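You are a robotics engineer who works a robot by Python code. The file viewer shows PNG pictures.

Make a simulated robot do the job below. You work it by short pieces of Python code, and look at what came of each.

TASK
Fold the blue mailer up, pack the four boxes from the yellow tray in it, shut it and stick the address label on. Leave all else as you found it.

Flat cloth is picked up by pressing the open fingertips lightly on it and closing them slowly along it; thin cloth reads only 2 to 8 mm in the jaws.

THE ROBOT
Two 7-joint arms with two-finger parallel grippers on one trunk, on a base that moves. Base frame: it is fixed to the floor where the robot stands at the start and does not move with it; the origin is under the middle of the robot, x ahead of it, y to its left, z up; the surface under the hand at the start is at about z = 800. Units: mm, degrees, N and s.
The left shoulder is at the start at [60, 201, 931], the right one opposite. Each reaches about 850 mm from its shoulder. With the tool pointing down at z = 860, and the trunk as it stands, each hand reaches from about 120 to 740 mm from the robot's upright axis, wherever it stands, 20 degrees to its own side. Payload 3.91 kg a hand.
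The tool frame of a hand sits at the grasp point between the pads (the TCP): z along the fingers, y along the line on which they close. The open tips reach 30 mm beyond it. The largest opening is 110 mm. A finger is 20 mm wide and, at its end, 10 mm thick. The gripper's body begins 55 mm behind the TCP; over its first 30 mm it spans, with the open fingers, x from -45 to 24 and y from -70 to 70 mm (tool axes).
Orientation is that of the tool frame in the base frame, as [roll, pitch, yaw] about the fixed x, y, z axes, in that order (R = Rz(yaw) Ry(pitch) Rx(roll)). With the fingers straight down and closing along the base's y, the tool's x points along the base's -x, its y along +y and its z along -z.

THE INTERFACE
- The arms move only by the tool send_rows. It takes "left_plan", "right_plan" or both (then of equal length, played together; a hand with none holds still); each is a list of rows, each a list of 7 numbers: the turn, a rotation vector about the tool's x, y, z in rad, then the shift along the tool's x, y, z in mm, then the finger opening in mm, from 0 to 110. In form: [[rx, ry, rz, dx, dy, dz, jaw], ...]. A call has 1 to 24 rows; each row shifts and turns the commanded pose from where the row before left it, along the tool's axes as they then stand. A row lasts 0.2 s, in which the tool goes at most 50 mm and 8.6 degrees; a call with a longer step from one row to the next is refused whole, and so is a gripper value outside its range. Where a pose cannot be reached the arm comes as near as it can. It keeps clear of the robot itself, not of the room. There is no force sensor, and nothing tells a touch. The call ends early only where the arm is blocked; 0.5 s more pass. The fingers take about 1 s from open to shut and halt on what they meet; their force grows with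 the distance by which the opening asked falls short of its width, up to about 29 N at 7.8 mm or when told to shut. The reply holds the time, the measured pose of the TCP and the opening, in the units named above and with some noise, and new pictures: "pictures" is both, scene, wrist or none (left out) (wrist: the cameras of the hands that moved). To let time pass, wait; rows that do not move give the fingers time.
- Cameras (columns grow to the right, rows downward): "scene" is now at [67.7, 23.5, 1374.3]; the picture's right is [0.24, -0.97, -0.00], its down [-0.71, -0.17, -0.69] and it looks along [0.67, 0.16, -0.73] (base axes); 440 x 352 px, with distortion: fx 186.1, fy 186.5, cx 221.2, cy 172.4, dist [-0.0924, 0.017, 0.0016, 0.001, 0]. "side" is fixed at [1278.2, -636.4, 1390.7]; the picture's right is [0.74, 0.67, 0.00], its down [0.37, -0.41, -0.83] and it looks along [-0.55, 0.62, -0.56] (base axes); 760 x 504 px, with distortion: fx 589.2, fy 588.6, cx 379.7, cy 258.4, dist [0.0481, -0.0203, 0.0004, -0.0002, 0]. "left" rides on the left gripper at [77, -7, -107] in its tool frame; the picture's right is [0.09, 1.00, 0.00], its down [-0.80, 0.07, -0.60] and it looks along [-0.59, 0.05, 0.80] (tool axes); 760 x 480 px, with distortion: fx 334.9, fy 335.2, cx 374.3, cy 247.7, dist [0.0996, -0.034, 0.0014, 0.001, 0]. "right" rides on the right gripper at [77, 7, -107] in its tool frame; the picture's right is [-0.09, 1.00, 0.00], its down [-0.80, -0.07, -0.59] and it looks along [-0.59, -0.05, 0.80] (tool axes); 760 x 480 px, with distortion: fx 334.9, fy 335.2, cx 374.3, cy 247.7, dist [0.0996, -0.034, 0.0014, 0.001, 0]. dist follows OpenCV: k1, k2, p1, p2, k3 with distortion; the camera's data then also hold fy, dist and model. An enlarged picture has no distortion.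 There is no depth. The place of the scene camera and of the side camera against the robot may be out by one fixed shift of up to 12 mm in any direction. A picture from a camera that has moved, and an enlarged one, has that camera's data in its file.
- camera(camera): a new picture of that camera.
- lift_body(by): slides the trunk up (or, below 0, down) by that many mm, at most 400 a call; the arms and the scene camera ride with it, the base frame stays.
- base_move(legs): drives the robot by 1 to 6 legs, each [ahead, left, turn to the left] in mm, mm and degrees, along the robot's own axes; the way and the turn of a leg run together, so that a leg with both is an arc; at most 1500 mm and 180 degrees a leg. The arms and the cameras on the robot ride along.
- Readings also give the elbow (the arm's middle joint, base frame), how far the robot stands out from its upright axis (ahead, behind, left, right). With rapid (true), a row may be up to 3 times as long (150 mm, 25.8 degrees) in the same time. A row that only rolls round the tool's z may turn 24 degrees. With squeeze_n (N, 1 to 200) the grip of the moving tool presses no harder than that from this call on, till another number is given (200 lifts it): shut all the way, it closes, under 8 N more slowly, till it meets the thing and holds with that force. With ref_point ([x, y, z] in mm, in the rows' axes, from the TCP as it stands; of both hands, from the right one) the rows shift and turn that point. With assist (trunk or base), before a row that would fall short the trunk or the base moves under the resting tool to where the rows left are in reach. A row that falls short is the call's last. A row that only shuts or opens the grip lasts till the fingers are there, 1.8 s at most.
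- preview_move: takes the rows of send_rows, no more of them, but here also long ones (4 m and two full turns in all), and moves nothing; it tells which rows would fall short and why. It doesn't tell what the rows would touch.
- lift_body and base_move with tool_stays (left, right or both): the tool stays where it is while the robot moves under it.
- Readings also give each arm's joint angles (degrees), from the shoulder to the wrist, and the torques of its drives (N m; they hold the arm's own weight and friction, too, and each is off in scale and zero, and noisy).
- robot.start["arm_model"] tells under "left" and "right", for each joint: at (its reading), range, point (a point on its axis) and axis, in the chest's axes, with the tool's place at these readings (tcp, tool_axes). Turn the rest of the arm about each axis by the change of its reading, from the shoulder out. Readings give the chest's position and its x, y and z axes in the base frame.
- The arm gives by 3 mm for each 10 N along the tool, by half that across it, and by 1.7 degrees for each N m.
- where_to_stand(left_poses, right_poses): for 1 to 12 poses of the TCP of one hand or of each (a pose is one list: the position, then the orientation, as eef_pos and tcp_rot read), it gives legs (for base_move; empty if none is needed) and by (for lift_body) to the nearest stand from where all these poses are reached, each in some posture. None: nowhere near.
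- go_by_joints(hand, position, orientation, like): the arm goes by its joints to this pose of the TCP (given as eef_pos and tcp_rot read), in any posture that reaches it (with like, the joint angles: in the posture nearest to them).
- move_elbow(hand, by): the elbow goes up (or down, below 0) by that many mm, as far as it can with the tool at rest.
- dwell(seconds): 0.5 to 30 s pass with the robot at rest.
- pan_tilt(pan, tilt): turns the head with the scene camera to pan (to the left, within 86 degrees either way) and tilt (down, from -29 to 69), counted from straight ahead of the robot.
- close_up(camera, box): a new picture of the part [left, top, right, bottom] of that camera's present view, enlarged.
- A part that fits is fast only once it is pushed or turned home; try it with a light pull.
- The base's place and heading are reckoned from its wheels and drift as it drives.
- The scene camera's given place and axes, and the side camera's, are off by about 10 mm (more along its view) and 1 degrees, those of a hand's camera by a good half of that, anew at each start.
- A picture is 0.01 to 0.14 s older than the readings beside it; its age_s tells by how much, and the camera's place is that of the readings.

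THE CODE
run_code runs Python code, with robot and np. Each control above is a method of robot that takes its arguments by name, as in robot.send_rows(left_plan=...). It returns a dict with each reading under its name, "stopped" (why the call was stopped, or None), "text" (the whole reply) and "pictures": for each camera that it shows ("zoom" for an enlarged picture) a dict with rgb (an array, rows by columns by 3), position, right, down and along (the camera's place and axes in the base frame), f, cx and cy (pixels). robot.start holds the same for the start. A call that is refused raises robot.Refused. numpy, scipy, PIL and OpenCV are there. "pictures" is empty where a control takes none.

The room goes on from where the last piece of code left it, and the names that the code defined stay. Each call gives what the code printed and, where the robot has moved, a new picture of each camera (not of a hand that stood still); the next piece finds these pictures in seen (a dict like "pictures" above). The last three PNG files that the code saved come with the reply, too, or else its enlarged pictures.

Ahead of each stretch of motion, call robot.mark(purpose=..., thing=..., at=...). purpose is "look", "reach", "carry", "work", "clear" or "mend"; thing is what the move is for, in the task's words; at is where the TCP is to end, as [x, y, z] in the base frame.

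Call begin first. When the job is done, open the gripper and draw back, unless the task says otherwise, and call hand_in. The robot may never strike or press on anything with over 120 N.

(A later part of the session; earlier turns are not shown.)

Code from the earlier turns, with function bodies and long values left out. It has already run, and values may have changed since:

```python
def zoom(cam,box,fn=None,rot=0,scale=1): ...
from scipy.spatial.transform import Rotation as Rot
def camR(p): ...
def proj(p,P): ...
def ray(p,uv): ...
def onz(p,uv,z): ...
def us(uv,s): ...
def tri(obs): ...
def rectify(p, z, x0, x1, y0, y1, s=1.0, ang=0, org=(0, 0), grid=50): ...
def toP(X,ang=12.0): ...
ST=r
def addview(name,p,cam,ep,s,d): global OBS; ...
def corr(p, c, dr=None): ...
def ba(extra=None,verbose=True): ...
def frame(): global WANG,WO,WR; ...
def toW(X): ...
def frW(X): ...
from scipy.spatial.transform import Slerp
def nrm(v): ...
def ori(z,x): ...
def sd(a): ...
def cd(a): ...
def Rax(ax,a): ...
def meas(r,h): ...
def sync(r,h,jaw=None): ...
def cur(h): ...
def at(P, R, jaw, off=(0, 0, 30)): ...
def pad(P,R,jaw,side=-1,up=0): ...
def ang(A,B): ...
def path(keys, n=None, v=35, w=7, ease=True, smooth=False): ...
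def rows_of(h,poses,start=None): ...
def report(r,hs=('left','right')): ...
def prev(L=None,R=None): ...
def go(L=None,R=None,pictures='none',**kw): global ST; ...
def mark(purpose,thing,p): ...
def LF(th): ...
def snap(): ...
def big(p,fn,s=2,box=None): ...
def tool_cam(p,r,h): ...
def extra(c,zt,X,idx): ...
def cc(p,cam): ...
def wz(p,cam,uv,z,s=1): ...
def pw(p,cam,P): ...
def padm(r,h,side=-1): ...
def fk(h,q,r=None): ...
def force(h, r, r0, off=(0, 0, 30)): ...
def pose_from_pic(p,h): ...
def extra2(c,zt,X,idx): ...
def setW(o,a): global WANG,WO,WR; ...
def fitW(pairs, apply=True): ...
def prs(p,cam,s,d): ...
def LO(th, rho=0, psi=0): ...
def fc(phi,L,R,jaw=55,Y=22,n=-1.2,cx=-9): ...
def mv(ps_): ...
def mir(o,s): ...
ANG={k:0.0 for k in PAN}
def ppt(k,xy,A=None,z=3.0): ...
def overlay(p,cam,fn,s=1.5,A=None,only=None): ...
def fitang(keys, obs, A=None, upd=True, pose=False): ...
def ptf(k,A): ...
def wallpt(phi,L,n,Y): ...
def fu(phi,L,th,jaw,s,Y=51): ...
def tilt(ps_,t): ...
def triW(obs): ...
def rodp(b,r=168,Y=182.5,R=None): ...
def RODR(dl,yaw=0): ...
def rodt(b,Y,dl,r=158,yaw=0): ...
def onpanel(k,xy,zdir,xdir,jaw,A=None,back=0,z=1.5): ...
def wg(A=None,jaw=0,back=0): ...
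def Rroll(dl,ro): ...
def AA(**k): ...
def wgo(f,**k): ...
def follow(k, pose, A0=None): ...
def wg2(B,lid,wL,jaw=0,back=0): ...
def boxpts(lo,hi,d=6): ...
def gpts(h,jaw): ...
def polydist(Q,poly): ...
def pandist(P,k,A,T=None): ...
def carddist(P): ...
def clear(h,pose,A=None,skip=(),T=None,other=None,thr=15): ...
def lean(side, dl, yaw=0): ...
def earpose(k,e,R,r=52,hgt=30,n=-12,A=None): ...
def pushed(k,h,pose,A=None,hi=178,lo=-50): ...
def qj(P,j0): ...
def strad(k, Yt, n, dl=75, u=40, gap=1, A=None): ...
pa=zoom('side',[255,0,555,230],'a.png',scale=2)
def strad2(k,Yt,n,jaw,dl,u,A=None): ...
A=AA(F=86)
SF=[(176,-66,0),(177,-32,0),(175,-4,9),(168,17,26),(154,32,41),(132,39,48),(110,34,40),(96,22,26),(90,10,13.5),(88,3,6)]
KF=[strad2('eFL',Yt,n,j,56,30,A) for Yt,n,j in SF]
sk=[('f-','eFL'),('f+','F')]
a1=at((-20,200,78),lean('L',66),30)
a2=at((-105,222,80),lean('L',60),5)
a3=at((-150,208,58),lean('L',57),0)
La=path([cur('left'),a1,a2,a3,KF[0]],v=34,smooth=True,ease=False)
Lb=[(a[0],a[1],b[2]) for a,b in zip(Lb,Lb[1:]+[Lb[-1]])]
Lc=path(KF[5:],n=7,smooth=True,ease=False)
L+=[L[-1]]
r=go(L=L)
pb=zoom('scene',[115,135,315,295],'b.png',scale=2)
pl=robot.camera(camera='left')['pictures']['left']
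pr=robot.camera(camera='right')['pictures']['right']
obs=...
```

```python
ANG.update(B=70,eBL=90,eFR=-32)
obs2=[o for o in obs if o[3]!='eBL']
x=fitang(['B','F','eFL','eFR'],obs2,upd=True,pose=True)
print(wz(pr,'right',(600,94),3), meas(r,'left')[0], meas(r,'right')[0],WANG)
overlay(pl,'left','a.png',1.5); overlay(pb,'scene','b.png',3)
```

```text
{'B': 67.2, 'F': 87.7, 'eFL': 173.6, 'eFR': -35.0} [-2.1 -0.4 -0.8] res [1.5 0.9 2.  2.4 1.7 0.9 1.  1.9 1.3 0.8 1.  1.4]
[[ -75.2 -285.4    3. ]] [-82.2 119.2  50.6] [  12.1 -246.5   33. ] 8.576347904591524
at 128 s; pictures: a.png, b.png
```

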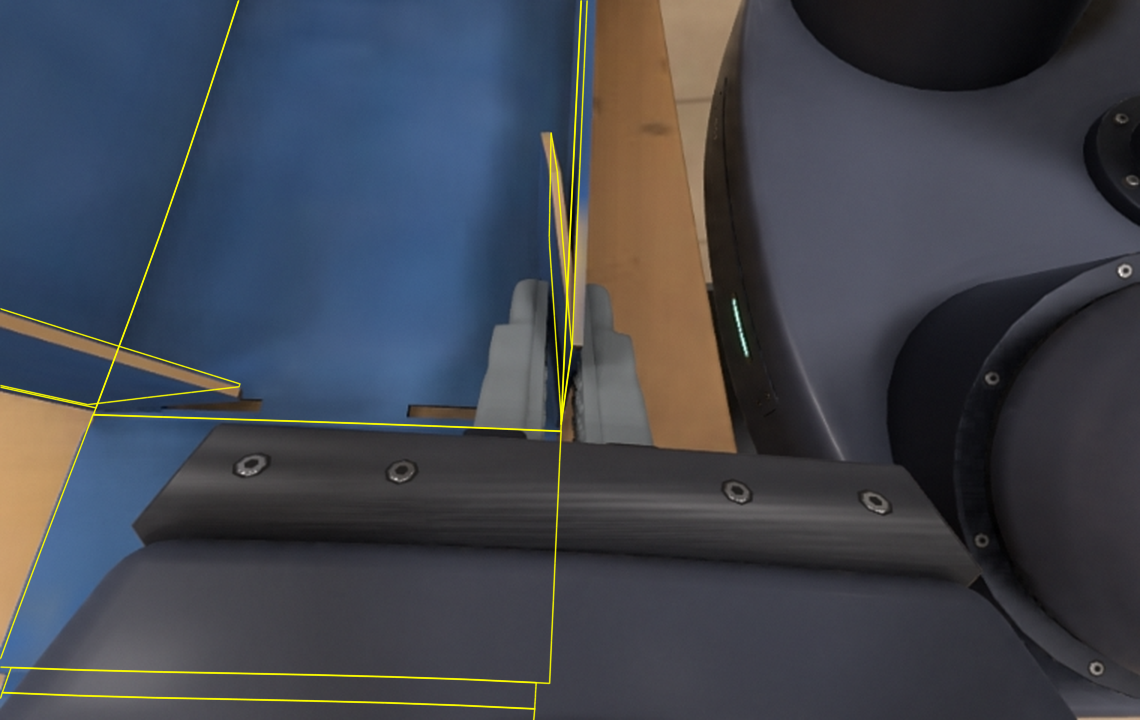

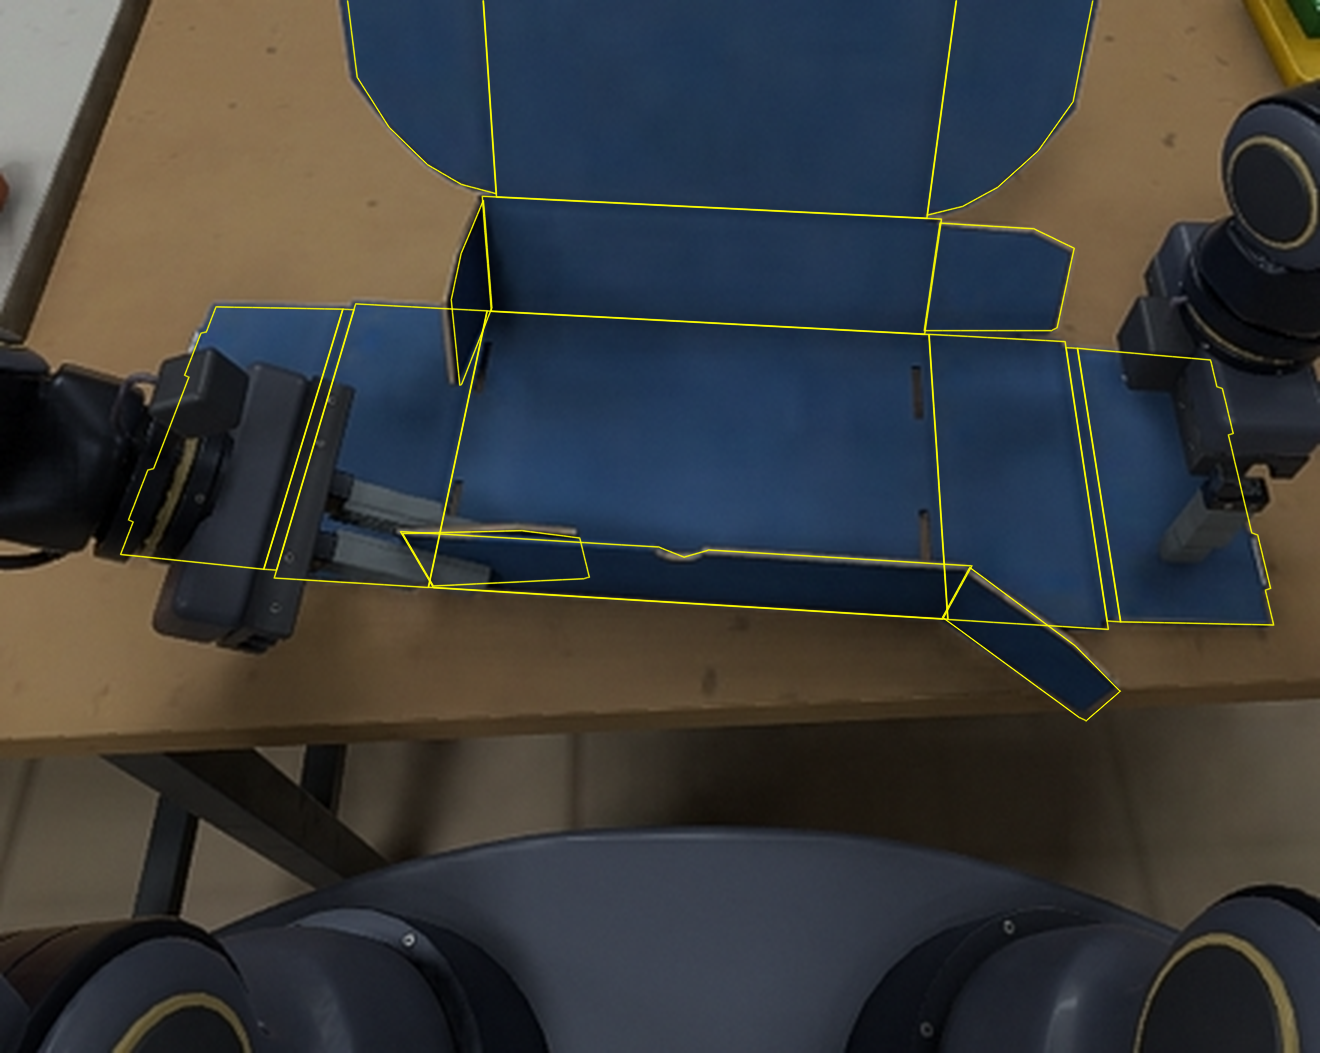

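```python
ANG.update(B=69.5,eBL=89,F=87,eFR=-33)
A=AA()
def yawd(pose,a):
    p,R,j=pose; t=p+30*R[:,2]; return at(t,Rax((0,0,1),a)@R,j)
SF=[(178,-70,0),(177,-32,0),(175,-4,9),(168,17,26),(154,32,41),(132,39,48),(110,34,40),(96,22,26),(90,10,13.5),(87,2,5)]
KG=[strad2('eFR',Yt,n,j,56,30,A) for Yt,n,j in SF]
for i,a in enumerate([14,12,8,4]): KG[i]=yawd(KG[i],a)
print(KG[0][1][:,2],KG[0][1][:,0],cur('right')[1])
sk=[('f+','eFR'),('f-','F')]
for q,s_ in zip(KG,SF):
    e=pushed('eFR','right',q,A,hi=180)
    print(s_,np.round(q[0]+30*q[1][:,2]),e,clear('right',q,AA(eFR=e if e is not None else -33),sk,thr=15))
p,R,j=cur('right')
b0=(p+[0,0,18],R,90.)
b1=at((-50,-245,62),lean('R',20,-14),45); b2=at((-120,-232,66),lean('R',42,-14),8); b3=at((-155,-212,54),lean('R',53,-14),0)
print(lean('R',0)-R)
Ra=path([cur('right'),b0,b1,b2,b3,KG[0]],v=30,smooth=True,ease=False)
for q in Ra: print(np.round(q[0]+30*q[1][:,2]),round(q[2]),clear('right',q,thr=20))
Rb=path(KG[:6],n=8,smooth=True,ease=False); Rc=path(KG[5:],n=7,smooth=True,ease=False)
prev(R=Ra+Rb+Rc)
```

```text
[-0.2  0.8 -0.6] [-0.2  0.5  0.8] [[ 0. -1.  0.]
 [-1. -0.  0.]
 [ 0.  0. -1.]]
(178, -70, 0) [-154. -178.   29.] -49.0 [(10.0, 'f-', 'eFR')]
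(177, -32, 0) [-116. -177.   31.] -7.0 [(14.2, 'f-', 'eFR')]
(175, -4, 9) [ -93. -175.   33.] 13.0 []
(168, 17, 26) [ -80. -168.   33.] 40.0 []
(154, 32, 41) [ -73. -154.   34.] 64.0 []
(132, 39, 48) [ -69. -132.   34.] 92.0 [(7.6, 'f-', 'eFR')]
(110, 34, 40) [ -70. -110.   34.] 125.0 [(5.4, 'f-', 'eFR')]
(96, 22, 26) [-75. -96.  33.] 152.0 [(3.8, 'f-', 'eFR')]
(90, 10, 13.5) [-81. -90.  33.] 170.0 [(3.5, 'f-', 'eFR'), (10.0, 'f+', 'F')]
(87, 2, 5) [-85. -87.  33.] 180.0 [(2.0, 'f+', 'F'), (3.0, 'f-', 'eFR')]
[[-0.  2.  0.]
 [ 2.  0.  0.]
 [ 0.  0.  0.]]
[  11. -245.   16.] 88 [(12.5, 'f-', 'iR'), (13.3, 'f+', 'iR'), (15.5, 'f-', 'table'), (16.3, 'f+', 'table')]
[  11. -246.   21.] 84 [(16.0, 'f-', 'iR'), (18.7, 'f+', 'iR'), (19.0, 'f-', 'table')]
[  10. -246.   25.] 81 [(19.4, 'f-', 'iR')]
[   9. -246.   29.] 78 []
[   7. -246.   33.] 76 []
[   6. -246.   36.] 73 []
[   4. -246.   39.] 72 []
[   3. -246.   42.] 70 []
[   1. -246.   45.] 69 []
[  -1. -246.   47.] 68 []
[  -3. -246.   50.] 67 []
[  -5. -246.   52.] 66 []
[  -8. -246.   53.] 66 []
[ -10. -246.   55.] 65 []
[ -13. -246.   56.] 64 []
[ -16. -246.   58.] 63 []
[ -19. -246.   59.] 62 []
[ -22. -246.   60.] 61 []
[ -26. -246.   60.] 60 []
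[ -29. -246.   61.] 58 []
[ -33. -246.   61.] 56 []
[ -37. -246.   62.] 54 []
[ -42. -245.   62.] 51 []
[ -46. -245.   62.] 48 []
[ -52. -244.   62.] 44 []
[ -69. -241.   64.] 33 []
[ -95. -236.   65.] 19 []
[-120. -232.   66.] 8 []
[-147. -221.   60.] 1 []
[-155. -204.   48.] 0 [(18.0, 'f+', 'eFR')]
[-154. -178.   29.] 0 [(8.0, 'f+', 'eFR')]
preview 46 right hand would fall short: row 16 (row 16: the arm would meet the robot's body; short by 4.0 mm and 1.0 degrees; another posture of the arm reaches the last pose; with assist the robot looks for a place from which the rows are in reach)
at 128 s; pictures: scene, side
```

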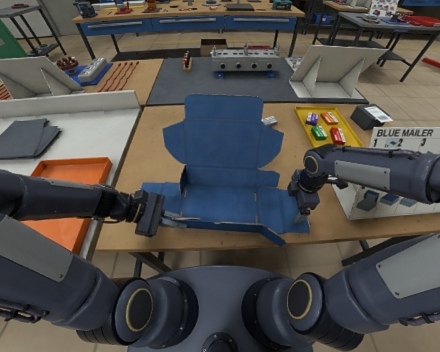

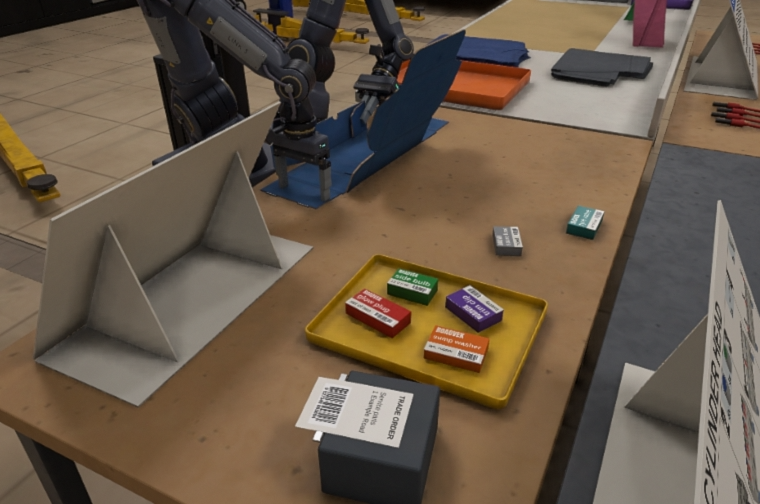

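```python
FL=np.diag([-1.,-1,1])
def flip(q): return (q[0],q[1]@FL,q[2])
def pitchY(pose,a):
    p,R,j=pose; t=p+30*R[:,2]; return at(t,Rax((0,1,0),a)@R,j)
SF=[(174,-64,0),(176,-32,0),(175,-4,9),(168,17,26),(154,32,41),(132,39,48),(110,34,40),(96,22,26),(90,10,13.5),(87,2,5)]
KG=[flip(strad2('eFR',Yt,n,j,38,30,A)) for Yt,n,j in SF]
for i,a in enumerate([24,20,12,6,2]): KG[i]=pitchY(KG[i],a)
print(KG[0][1][:,2],KG[0][1][:,0])
sk=[('f-','eFR'),('f+','F')]
for q,s_ in zip(KG,SF):
    e=pushed('eFR','right',q,A,hi=180)
    print(s_,np.round(q[0]+30*q[1][:,2]),e,clear('right',q,AA(eFR=e if e is not None else -33),sk,thr=15))
p,R,j=cur('right')
def slerp(R0,R1,f): return Slerp([0,1],Rot.from_matrix([R0,R1]))(f).as_matrix()
RG=KG[0][1]
b0=(p+[0,0,18],R,90.)
b1=at((-50,-247,58),slerp(R,RG,.35),45); b2=at((-125,-235,62),slerp(R,RG,.75),6); b3=at((-163,-207,52),RG,0)
Ra=path([cur('right'),b0,b1,b2,b3,KG[0]],v=28,smooth=True,ease=False)
for q in Ra: print(np.round(q[0]+30*q[1][:,2]),round(q[2]),clear('right',q,thr=20))
Rb=path(KG[:6],n=8,smooth=True,ease=False); Rc=path(KG[5:],n=7,smooth=True,ease=False)
prev(R=Ra+Rb+Rc)
```

```text
[-0.3  0.6 -0.7] [-0.2 -0.8 -0.6]
(174, -64, 0) [-148. -174.   30.] -26.0 [(13.8, 'f+', 'eFR')]
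(176, -32, 0) [-116. -176.   31.] -2.0 [(14.0, 'f+', 'eFR')]
(175, -4, 9) [ -93. -175.   33.] 17.0 []
(168, 17, 26) [ -80. -168.   33.] 42.0 []
(154, 32, 41) [ -73. -154.   34.] 67.0 []
(132, 39, 48) [ -69. -132.   34.] 96.0 [(7.7, 'f+', 'eFR')]
(110, 34, 40) [ -70. -110.   34.] 128.0 [(5.4, 'f+', 'eFR')]
(96, 22, 26) [-75. -96.  33.] 153.0 [(3.8, 'f+', 'eFR')]
(90, 10, 13.5) [-81. -90.  33.] 171.0 [(3.5, 'f+', 'eFR'), (10.0, 'f-', 'F')]
(87, 2, 5) [-85. -87.  33.] 180.0 [(2.0, 'f-', 'F'), (3.0, 'f+', 'eFR')]
[   9. -245.   22.] 84 [(17.7, 'f-', 'iR'), (19.3, 'f+', 'iR')]
[ -13. -246.   44.] 67 []
[ -43. -247.   57.] 49 []
[ -71. -244.   59.] 32 []
[-101. -240.   61.] 15 []
[-129. -234.   62.] 5 []
[-158. -217.   56.] 1 []
[-162. -197.   46.] 0 [(18.3, 'f-', 'eFR')]
[-148. -174.   30.] 0 [(-1.4, 'f-', 'eFR'), (6.5, 'f+', 'eFR')]
preview 24 right hand would fall short: row 8, 9 (row 8: the arm would meet the robot's body; short by 6.0 mm and 1.0 degrees; another posture of the arm reaches the last pose; with assist the robot looks for a place from which the rows are in reach)
at 128 s; pictures: scene, side
```

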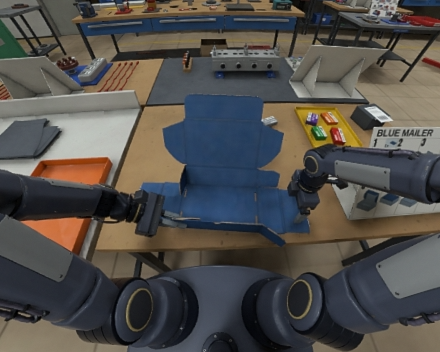

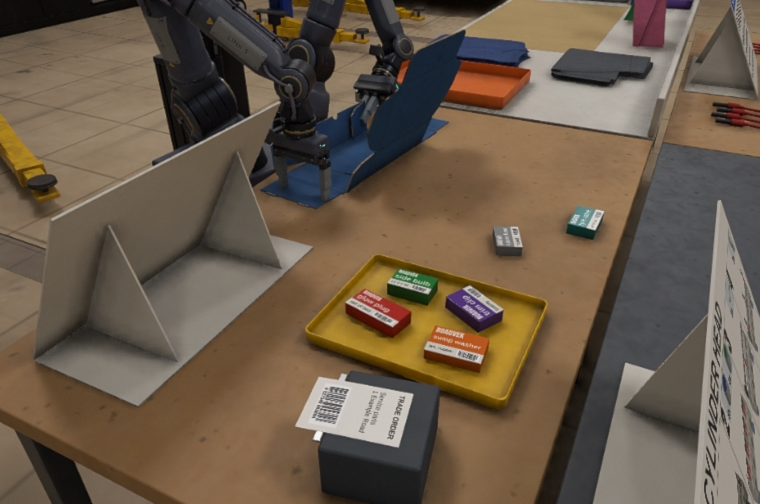

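```python
for dl in (25,38,48):
  for pt in (10,22,34):
    q=pitchY(flip(strad2('eFR',176,-72,0,dl,30,A)),pt)
    b1=at((-50,-247,58),slerp(R,q[1],.35),45); b2=at((-125,-235,62),slerp(R,q[1],.75),6); b3=at((-157,-205,48),q[1],0)
    P=path([cur('right'),b0,b1,b2,b3,q],v=28,smooth=True,ease=False)
    t=robot.preview_move(right_plan=rows_of('right',P))['text']
    print(dl,pt,np.round(q[0]+30*q[1][:,2]),min([c for x in P[4:] for c in clear('right',x,thr=30)]),t[:110])
```

```text
25 10 [-156. -176.   29.] (8.2, 'f-', 'eFR') right hand would fall short: row 8, 9 (row 8: the arm would meet the robot's body; short by 15.0 mm and 2.0 de
25 22 [-156. -176.   29.] (1.6, 'f-', 'eFR') right hand would fall short: row 9 (row 9: the arm would meet the robot's body; short by 28.0 mm and 0.0 degre
25 34 [-156. -176.   29.] (-1.4, 'f-', 'eFR') right hand would fall short: row 9 (row 9: the arm would meet the robot's body; short by 14.0 mm and 0.0 degre
38 10 [-156. -176.   29.] (8.1, 'f-', 'eFR') right hand would fall short: row 8, 9 (row 8: the arm would meet the robot's body; short by 15.0 mm and 3.0 de
38 22 [-156. -176.   29.] (1.9, 'f-', 'eFR') right hand would fall short: row 8, 9 (row 8: the arm would meet the robot's body; short by 4.0 mm and 1.0 deg
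38 34 [-156. -176.   29.] (-1.0, 'f-', 'eFR') right hand would fall short: row 9 (row 9: the arm would meet the robot's body; short by 17.0 mm and 0.0 degre
48 10 [-156. -176.   29.] (9.1, 'f-', 'eFR') right hand would fall short: row 9, 10 (row 9: the arm would meet the robot's body; short by 18.0 mm and 3.0 d
48 22 [-156. -176.   29.] (4.6, 'f-', 'eFR') right hand would fall short: row 9, 10 (row 9: the arm would meet the robot's body; short by 7.0 mm and 1.0 de
48 34 [-156. -176.   29.] (1.5, 'f-', 'eFR') right hand would fall short: row 10 (row 10: the arm would meet the robot's body; short by 20.0 mm and 0.0 deg
at 128 s; pictures: scene, side
```

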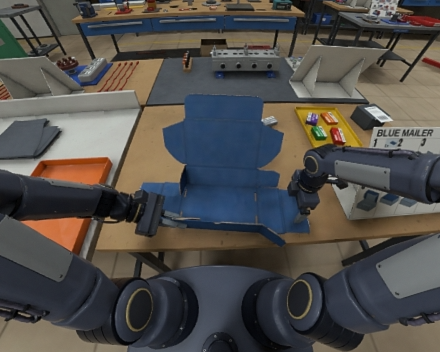

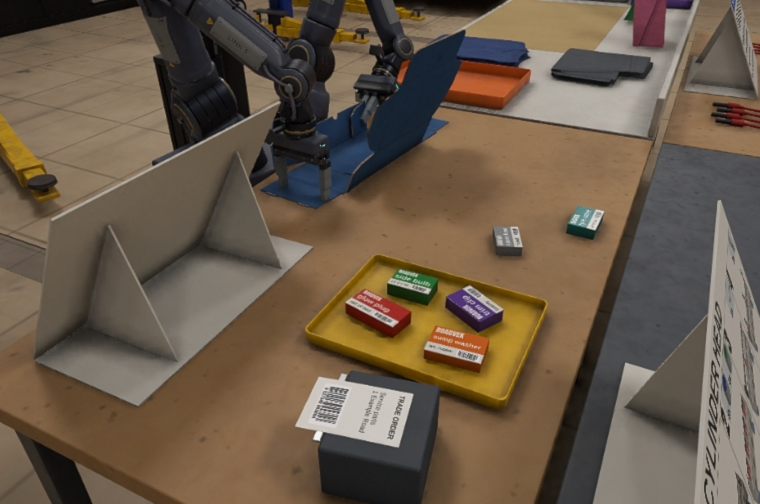

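```python
SF=[(150,-50,0,14,42),(162,-25,0,22,36),(168,0,9,28,32),(164,18,26,32,30),(153,32,41,35,30),(132,39,48,38,30),(110,34,40,38,30),(96,22,26,38,30),(90,10,13.5,38,30),(87,2,5,38,30)]
KG=[flip(strad2('eFR',Yt,n,j,dl,u,A)) for Yt,n,j,dl,u in SF]
for i,a in enumerate([10,8,5,2]): KG[i]=pitchY(KG[i],a)
for q,s_ in zip(KG,SF):
    e=pushed('eFR','right',q,A,hi=180)
    print(s_,np.round(q[0]+30*q[1][:,2]),e,clear('right',q,AA(eFR=e if e is not None else -33),sk,thr=15))
RG=KG[0][1]
b0=(p+[0,0,18],R,90.)
b1=at((-40,-228,72),slerp(R,RG,.35),45); b2=at((-105,-180,97),slerp(R,RG,.8),5); b3=at((-134,-156,84),RG,0)
Ra=path([cur('right'),b0,b1,b2,b3,KG[0]],v=26,smooth=True,ease=False)
for q in Ra: print(np.round(q[0]+30*q[1][:,2]),round(q[2]),clear('right',q,thr=20))
Rb=path(KG[:6],n=7,smooth=True,ease=False); Rc=path(KG[5:],n=7,smooth=True,ease=False)
prev(R=Ra+Rb+Rc)
```

```text
(150, -50, 0, 14, 42) [-135. -150.   42.] -33.0 [(12.2, 'f+', 'eFR')]
(162, -25, 0, 22, 36) [-109. -162.   38.] -4.0 [(13.5, 'f+', 'eFR')]
(168, 0, 9, 28, 32) [ -89. -168.   35.] 23.0 []
(164, 18, 26, 32, 30) [ -79. -164.   33.] 47.0 []
(153, 32, 41, 35, 30) [ -73. -153.   34.] 68.0 []
(132, 39, 48, 38, 30) [ -69. -132.   34.] 96.0 [(7.7, 'f+', 'eFR')]
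(110, 34, 40, 38, 30) [ -70. -110.   34.] 128.0 [(5.4, 'f+', 'eFR')]
(96, 22, 26, 38, 30) [-75. -96.  33.] 153.0 [(3.8, 'f+', 'eFR')]
(90, 10, 13.5, 38, 30) [-81. -90.  33.] 171.0 [(3.5, 'f+', 'eFR'), (10.0, 'f-', 'F')]
(87, 2, 5, 38, 30) [-85. -87.  33.] 180.0 [(2.0, 'f-', 'F'), (3.0, 'f+', 'eFR')]
[  11. -245.   21.] 86 [(17.6, 'f-', 'iR'), (18.0, 'f+', 'iR')]
[  -3. -241.   43.] 70 []
[ -25. -234.   62.] 55 []
[ -45. -225.   75.] 41 []
[ -66. -212.   86.] 26 []
[ -87. -195.   94.] 12 []
[-108. -178.   97.] 4 []
[-131. -160.   89.] 0 [(13.6, 'f-', 'eFR')]
[-134. -153.   72.] 0 [(8.3, 'f-', 'eFR'), (17.3, 'f+', 'eFR')]
[-135. -150.   42.] 0 [(-0.2, 'f-', 'eFR'), (12.2, 'f+', 'eFR')]
preview 24 every row is in reach
at 128 s; pictures: scene, side
```

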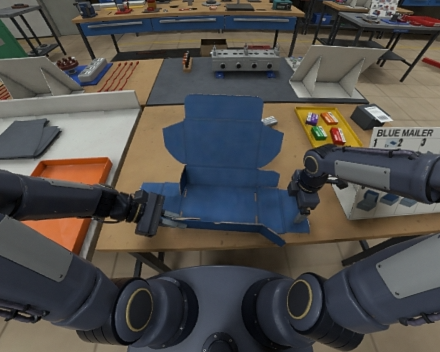

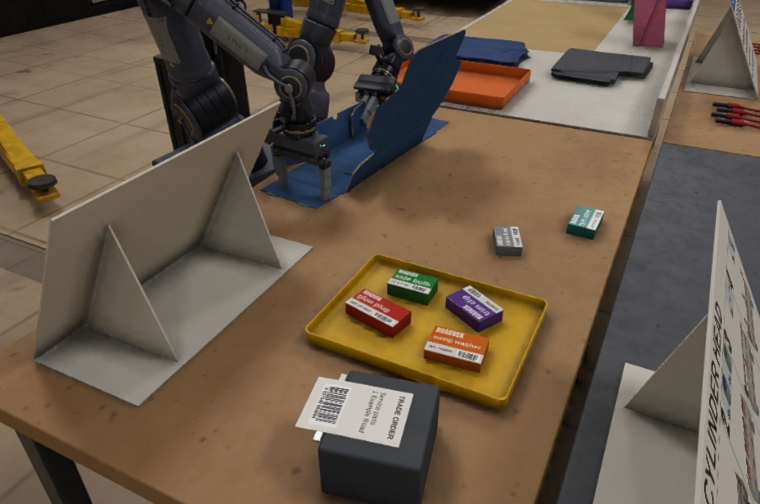

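```python
pL,RL,_=cur('left')
Lh=[(pL+[0.5,2.2,-3.0],RL,0.)]
b3=at((-135,-151,88),RG,0)
Ra=path([cur('right'),b0,b1,b2,b3],v=24,smooth=True,ease=False)
Ra=qj([cur('right')]+Ra,100)
mark('reach','front right ear of the blue mailer',Ra[-1][0])
r=go(L=Lh,R=Ra)
pb=zoom('scene',[115,135,315,295],'b.png',scale=2)
pr=robot.camera(camera='right')['pictures']['right']
overlay(pb,'scene','b.png',3); overlay(pr,'right','a.png',1.5)
```

```text
left tcp [-81.5 119.6  50.5] err [1.6 1.3 3.9] rot err [-0.4 -0.3  0.2] jaw 7.7 q [  2  13 -19 136  46  58  28] tau [-2.5 -4.7  1.1 -0.8 -0.5 -0.4 -0.1]
right tcp [-131.  -159.   118.1] err [ 0.4 -0.7  1.2] rot err [-0.1 -0.4  0.2] jaw 0.0 q [ 15 -18  29 135   4  68 -75] tau [ 0.8  0.   0.6 -6.6  0.3  0.2  0.1]
t 130.6 chest z 930.7 stopped None
at 131 s; pictures: scene, right, side, b.png, a.png
```

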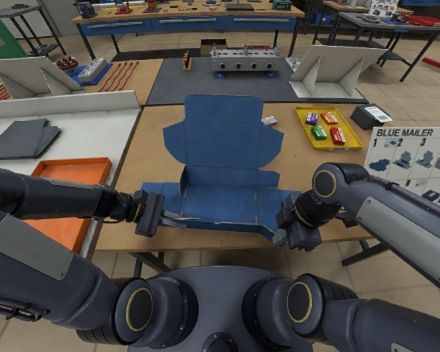

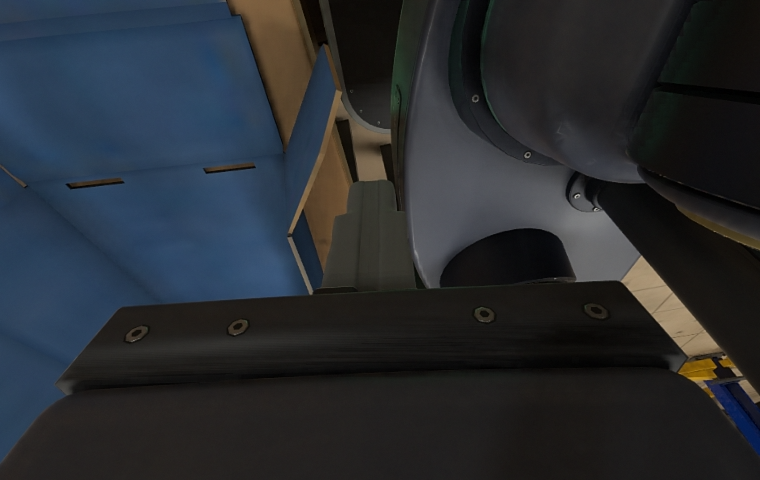

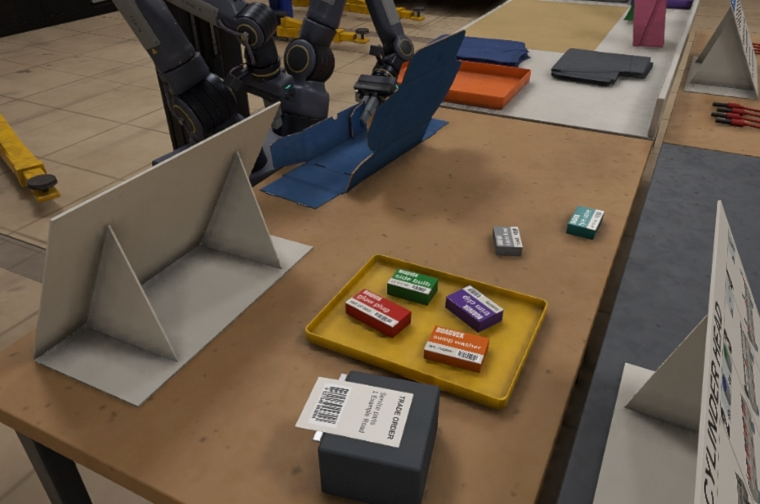

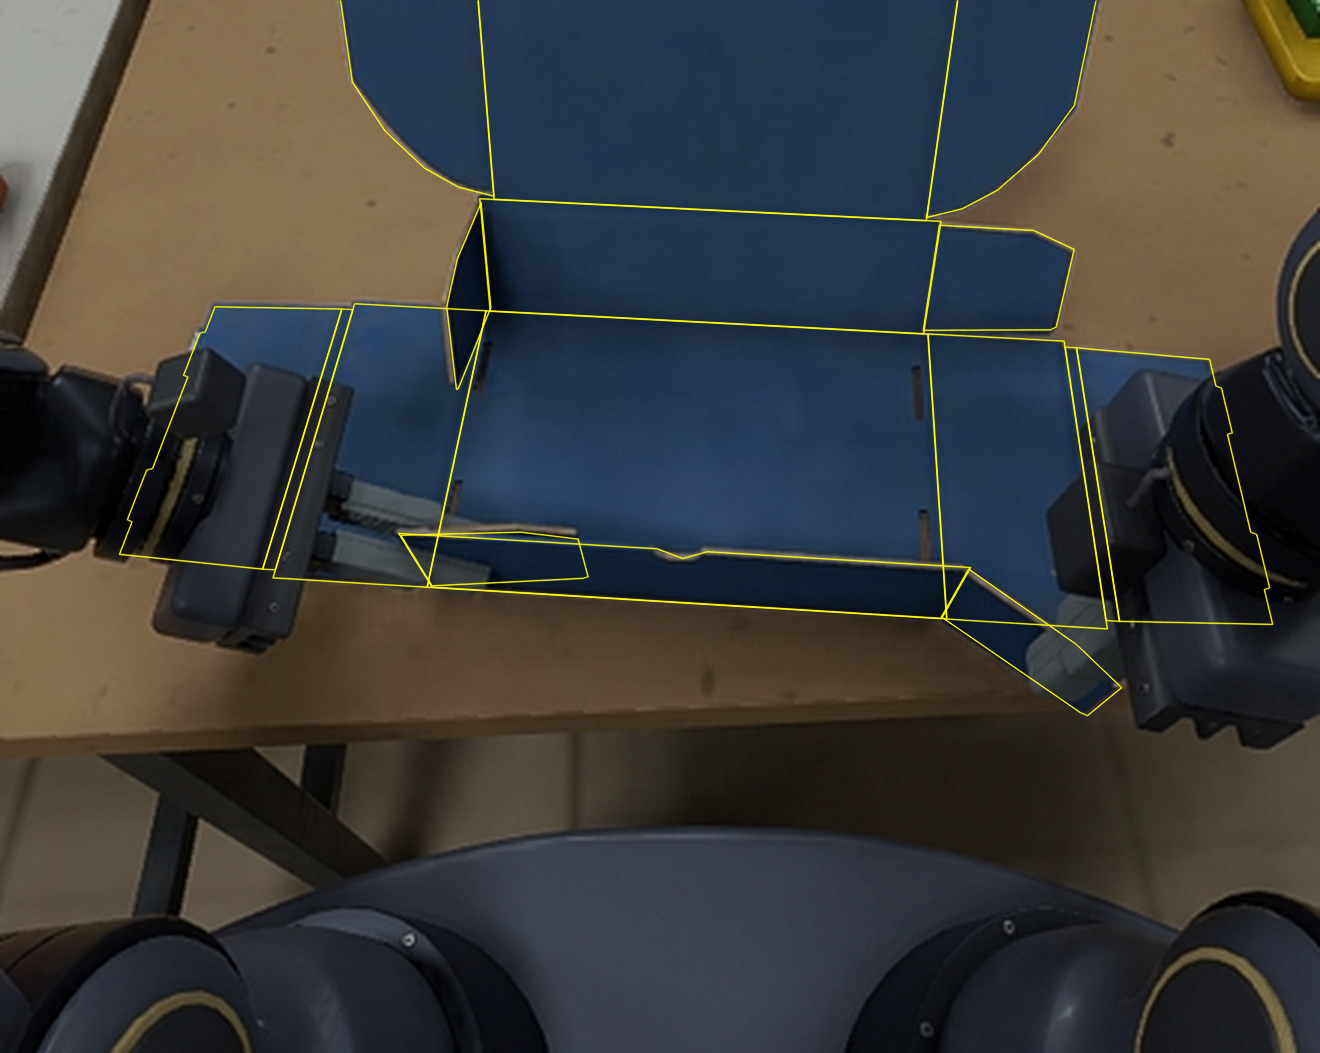

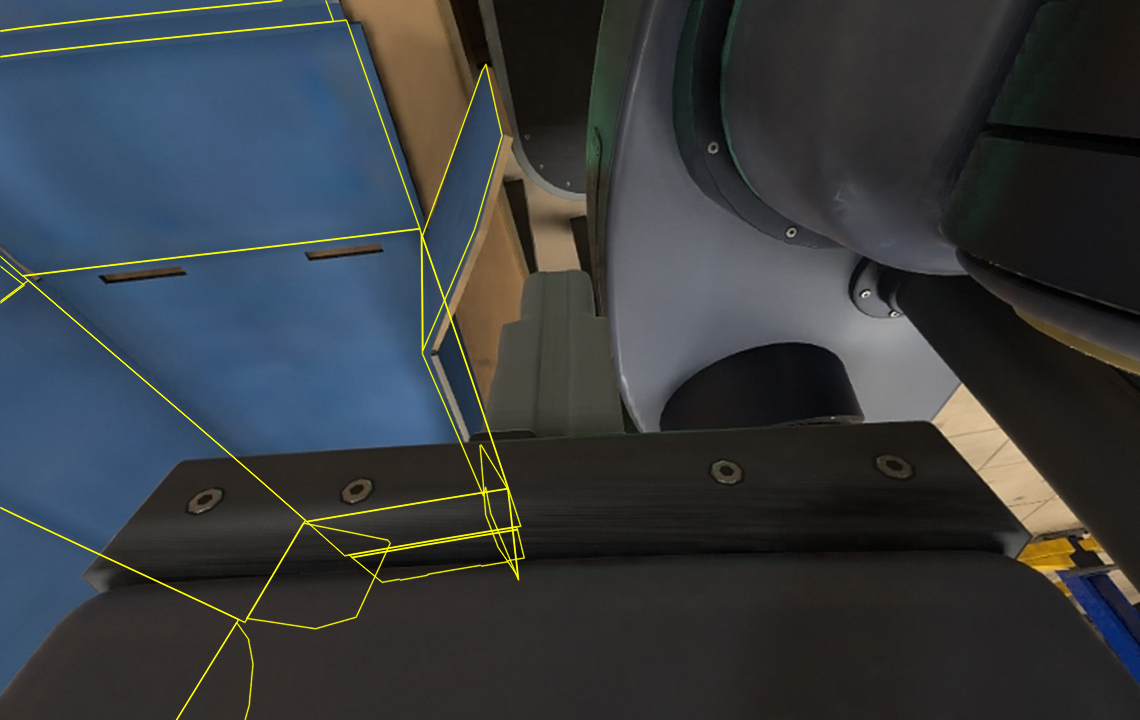

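```python
KG[0]=pitchY(flip(strad2('eFR',146,-53,0,14,44,A)),10)
Rd=path([cur('right'),KG[0]],n=3,ease=False)
Rb=path(KG[:6],n=8,smooth=True,ease=False); Rb=[(a[0],a[1],b[2]) for a,b in zip(Rb,Rb[1:]+[Rb[-1]])]
Rc=path(KG[5:],n=7,smooth=True,ease=False)
P=qj(Rd+Rb+Rc,0); P+=[P[-1]]
print([round(q[2],1) for q in P]); prev(R=P)
mark('work','front right ear of the blue mailer',P[-1][0])
r=go(R=P)
pb=zoom('scene',[115,135,315,295],'b.png',scale=2)
```

```text
[0, 0, 0, 0, 0, 6.7, 15.6, 29.0, 42.4, 48.0, 48.0, 48.0, 43.3, 39.0, 31.7, 23.2, 14.0, 5.0, 5.0]
preview 19 every row is in reach
left tcp [-81.2 120.6  49.2] err [1.9 2.4 2.6] rot err [-0.3 -0.2  0.2] jaw 7.7 q [  2  13 -19 136  46  58  28] tau [-3.9 -4.2  2.5 -0.1  0.   0.6 -0.1]
right tcp [ -84.1 -108.8   58.7] err [ 1.7 -3.3  2.2] rot err [-0.3 -0.4 -0.5] jaw 7.6 q [  14   -2   16  144   31   36 -111] tau [-3.8 -2.3  4.2 -3.4  1.4  1.3  0.1]
t 134.6 chest z 931.0 stopped None
at 135 s; pictures: scene, right, side, b.png
```

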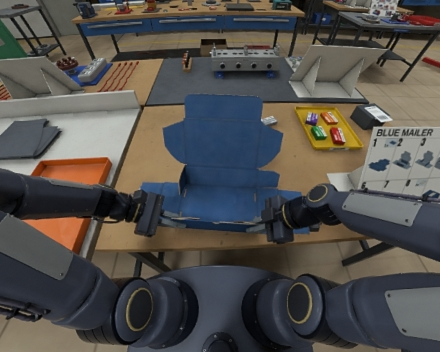

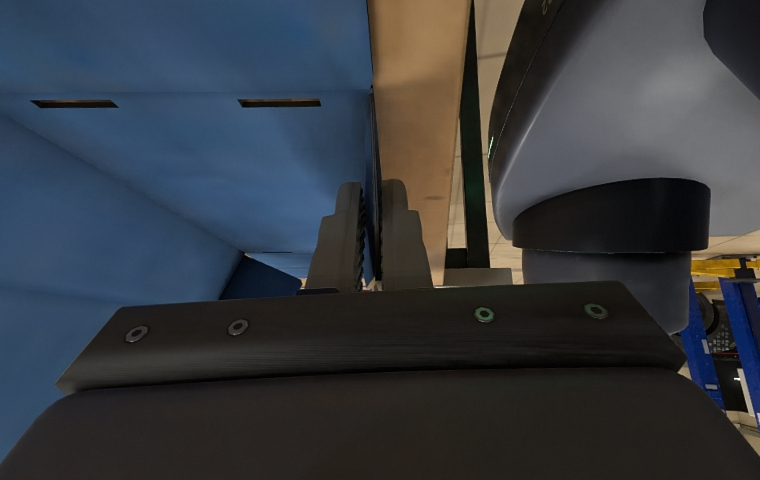

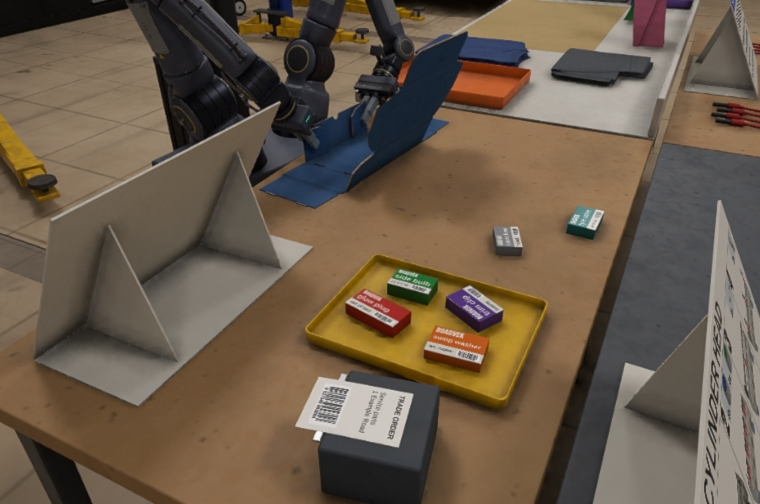

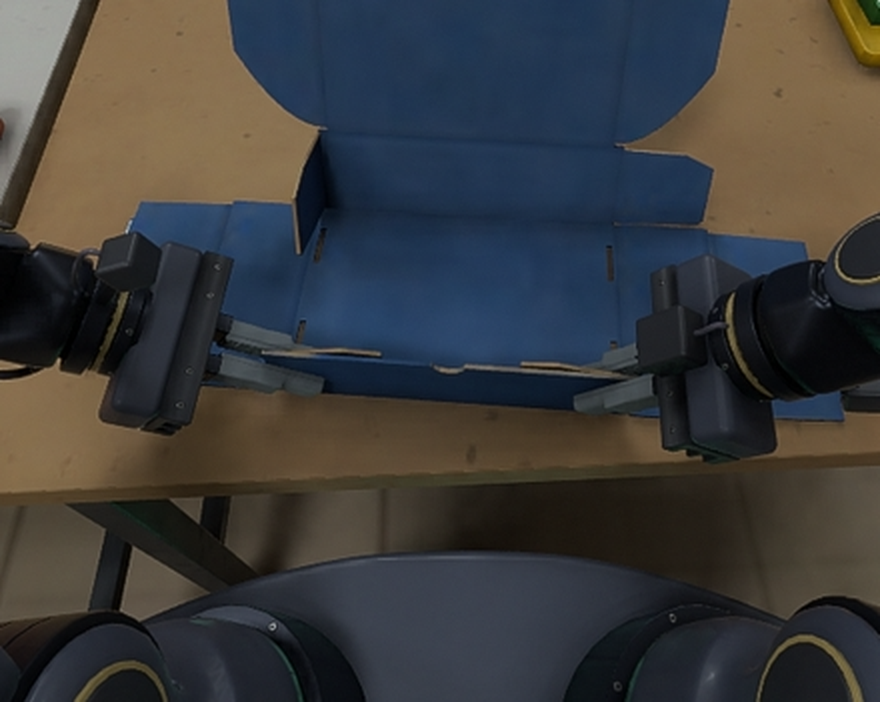

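```python
setW(frW([-0.3,1.5,0]),WANG)
print('elbow',toW(ST['right_elbow']),toW(ST['left_elbow']))
def forearm(h,q,el):
    w=q[0]-205*q[1][:,2]; P=np.linspace(w,el,30); return round(float(carddist(P).min()-45),1)
SB=[(180,-19,0,46,30,71),(179,0,3,48,32,76),(172,17,18,52,38,77),(157,31,42,58,44,77),(132,38,52,68,48,76),(110,33,43,74,50,76),(97,22,28,77,50,78),(91,10,14,77,50,81),(89,3,0,77,50,84)]
KB=[]
for Yt,n,j,dl,u,B in SB:
    A=AA(B=B,eFR=90); q=strad2('eBR',Yt,n,j if j or n<0 else 7,dl,u,A); q=(q[0],q[1],float(j)); KB.append(q)
    e=pushed('eBR','right',q,A,hi=180)
    print((Yt,n),np.round(q[0]+30*q[1][:,2]),e,clear('right',q,AA(B=B,eFR=90,eBR=e if e is not None else -4),[('f-','eBR'),('f+','B')],thr=20),forearm('right',q,np.array([-130,-400,360.])))
Rr=path(KG[::-1][:5],n=6,smooth=True,ease=False)
Rr=[(KG[-1][0],KG[-1][1],Rr[0][2])]+[(a[0],a[1],b[2]) for a,b in zip(Rr,Rr[1:]+[Rr[-1]])]
def rolled(dl,a): return lean('R',dl)@Rax((0,0,1),a)
for a in (180,90,-90): print(a,rolled(38,a)[:,0])
```

```text
elbow [-282.4 -335.7  450.1] [-233.7  301.3  438.9]
(180, -19) [ 110. -180.   25.] -2.0 [(13.3, 'f+', 'eBR'), (15.1, 'f+', 'table'), (18.4, 'f-', 'table'), (18.7, 'cam', 'wR')] 2.6
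(179, 0) [  92. -179.   34.] 15.0 [(12.1, 'f+', 'eBR'), (19.7, 'wrist', 'card')] 3.6
(172, 17) [  83. -172.   42.] 37.0 [(11.7, 'wrist', 'card')] 2.7
(157, 31) [  83. -157.   48.] 60.0 [(14.3, 'wrist', 'card')] 4.2
(132, 38) [  82. -132.   52.] 90.0 [(12.6, 'f+', 'eBR'), (26.6, 'wrist', 'card')] 10.3
(110, 33) [  83. -110.   54.] 123.0 [(9.3, 'f+', 'eBR'), (13.5, 'f+', 'lid'), (15.2, 'f+', 'wR')] 21.7
(97, 22) [ 85. -97.  54.] 149.0 [(5.8, 'f+', 'eBR'), (9.7, 'f+', 'lid'), (11.5, 'f+', 'wR'), (17.3, 'cam', 'wR'), (17.4, 'body', 'wR')] 29.5
(91, 10) [ 87. -91.  53.] 169.0 [(4.0, 'f+', 'eBR'), (7.8, 'f+', 'lid'), (9.6, 'f+', 'wR'), (10.0, 'f-', 'B'), (11.1, 'cam', 'wR'), (12.4, 'body', 'wR'), (13.1, 'f-', 'lid'), (14.3, 'f-', 'wR')] 33.9
(89, 3) [ 88. -89.  53.] 180.0 [(-0.5, 'f-', 'B'), (0.5, 'f+', 'eBR'), (7.0, 'f+', 'lid'), (7.0, 'f-', 'lid'), (8.9, 'f+', 'wR'), (8.9, 'f-', 'wR'), (9.2, 'cam', 'wR'), (11.2, 'body', 'wR')] 35.8
180 [ 0.  -0.8 -0.6]
90 [1. 0. 0.]
-90 [-1.  0.  0.]
at 135 s; pictures: none, as the robot has not moved
```

```python
pz=zoom('scene',[75,130,175,270],'a.png',scale=2.5)
pa=zoom('side',[370,60,560,160],'b.png',scale=2)
print(pz['rgb'].shape,pa['rgb'].shape)
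for uv in [(0,262),(100,0)]: print(wz(pb,'scene',uv,0,2))
for uv in [(0,503),(880,465)]: print(wz(pb,'scene',uv,0,2))
```

```text
(351, 440, 3) (505, 760, 3)
[[ 13.3 385.9   0. ]]
[[338.7 418.    0. ]]
[[-170.6  304.7    0. ]]
[[-108.  -303.8    0. ]]
at 135 s; pictures: a.png, b.png
```

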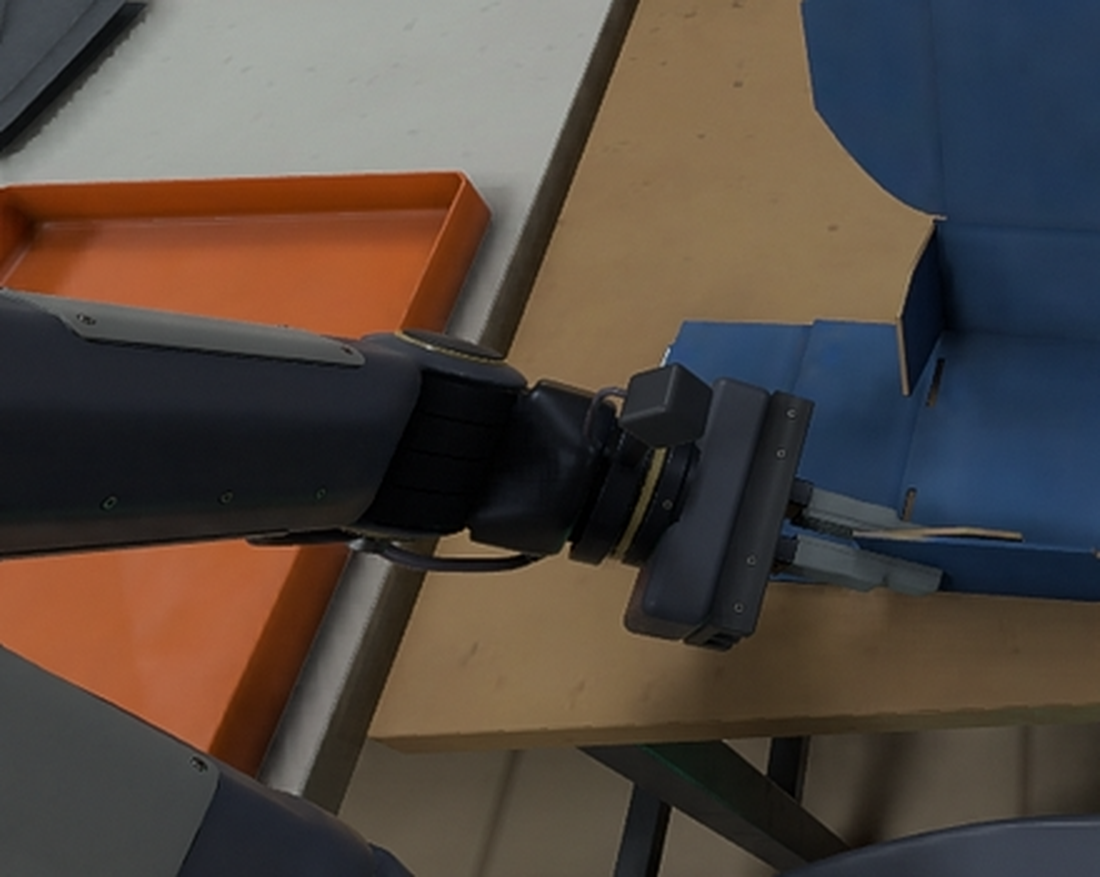

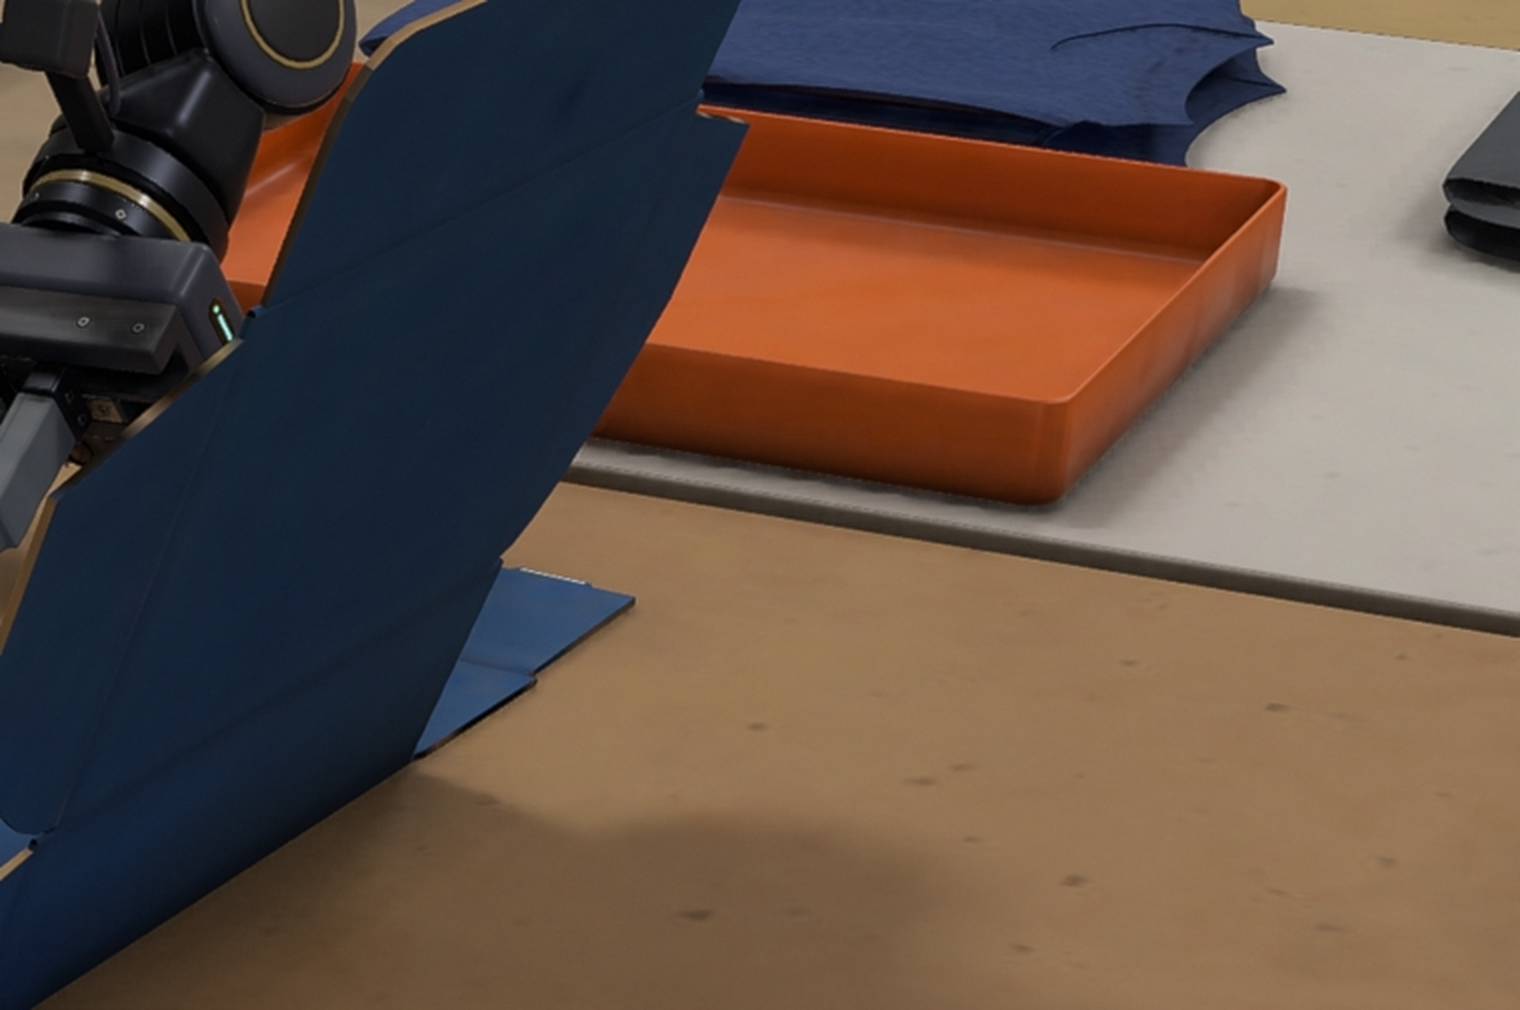

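```python
pL,RL,_=cur('left'); pR,RR,_=cur('right')
pLm=meas(r,'left')[0]; pRm=meas(r,'right')[0]
D=np.array([0,35.,0])
Ls=path([cur('left'),(pLm+D*.2+[0,0,-.5],RL,0.),(pLm+D+[0,0,-.5],RL,0.)],n=5)+[(pLm+D+[0,0,-4.5],RL,0.)]
Rs=path([cur('right'),(pRm+D*.2,RR,5.),(pRm+D,RR,5.)],n=5); Rs+=[Rs[-1]]
mark('carry','blue mailer',Ls[-1][0])
r=go(L=Ls,R=Rs)
setW(frW(D),WANG)
pb=zoom('scene',[105,135,305,295],'b.png',scale=2)
overlay(pb,'scene','b.png',3,A=AA(eFR=173))
```

```text
left tcp [-79.7 152.2  49.1] err [ 1.1 -1.9  4.4] rot err [-0.7 -0.1 -0. ] jaw 7.8 q [  7  14 -22 132  41  64  27] tau [-1.2 -4.3 -0.4 -1.7 -0.9 -1.1 -0.1]
right tcp [-83.2 -76.4  59. ] err [ 0.7 -1.1  0.3] rot err [-0.5 -0.5 -0.7] jaw 7.7 q [   8    2   21  143   32   29 -102] tau [-1.1 -3.2  2.  -4.4  0.5  0.7 -0.1]
t 135.9 chest z 931.3 stopped None
at 136 s; pictures: scene, right, left, side, b.png
```

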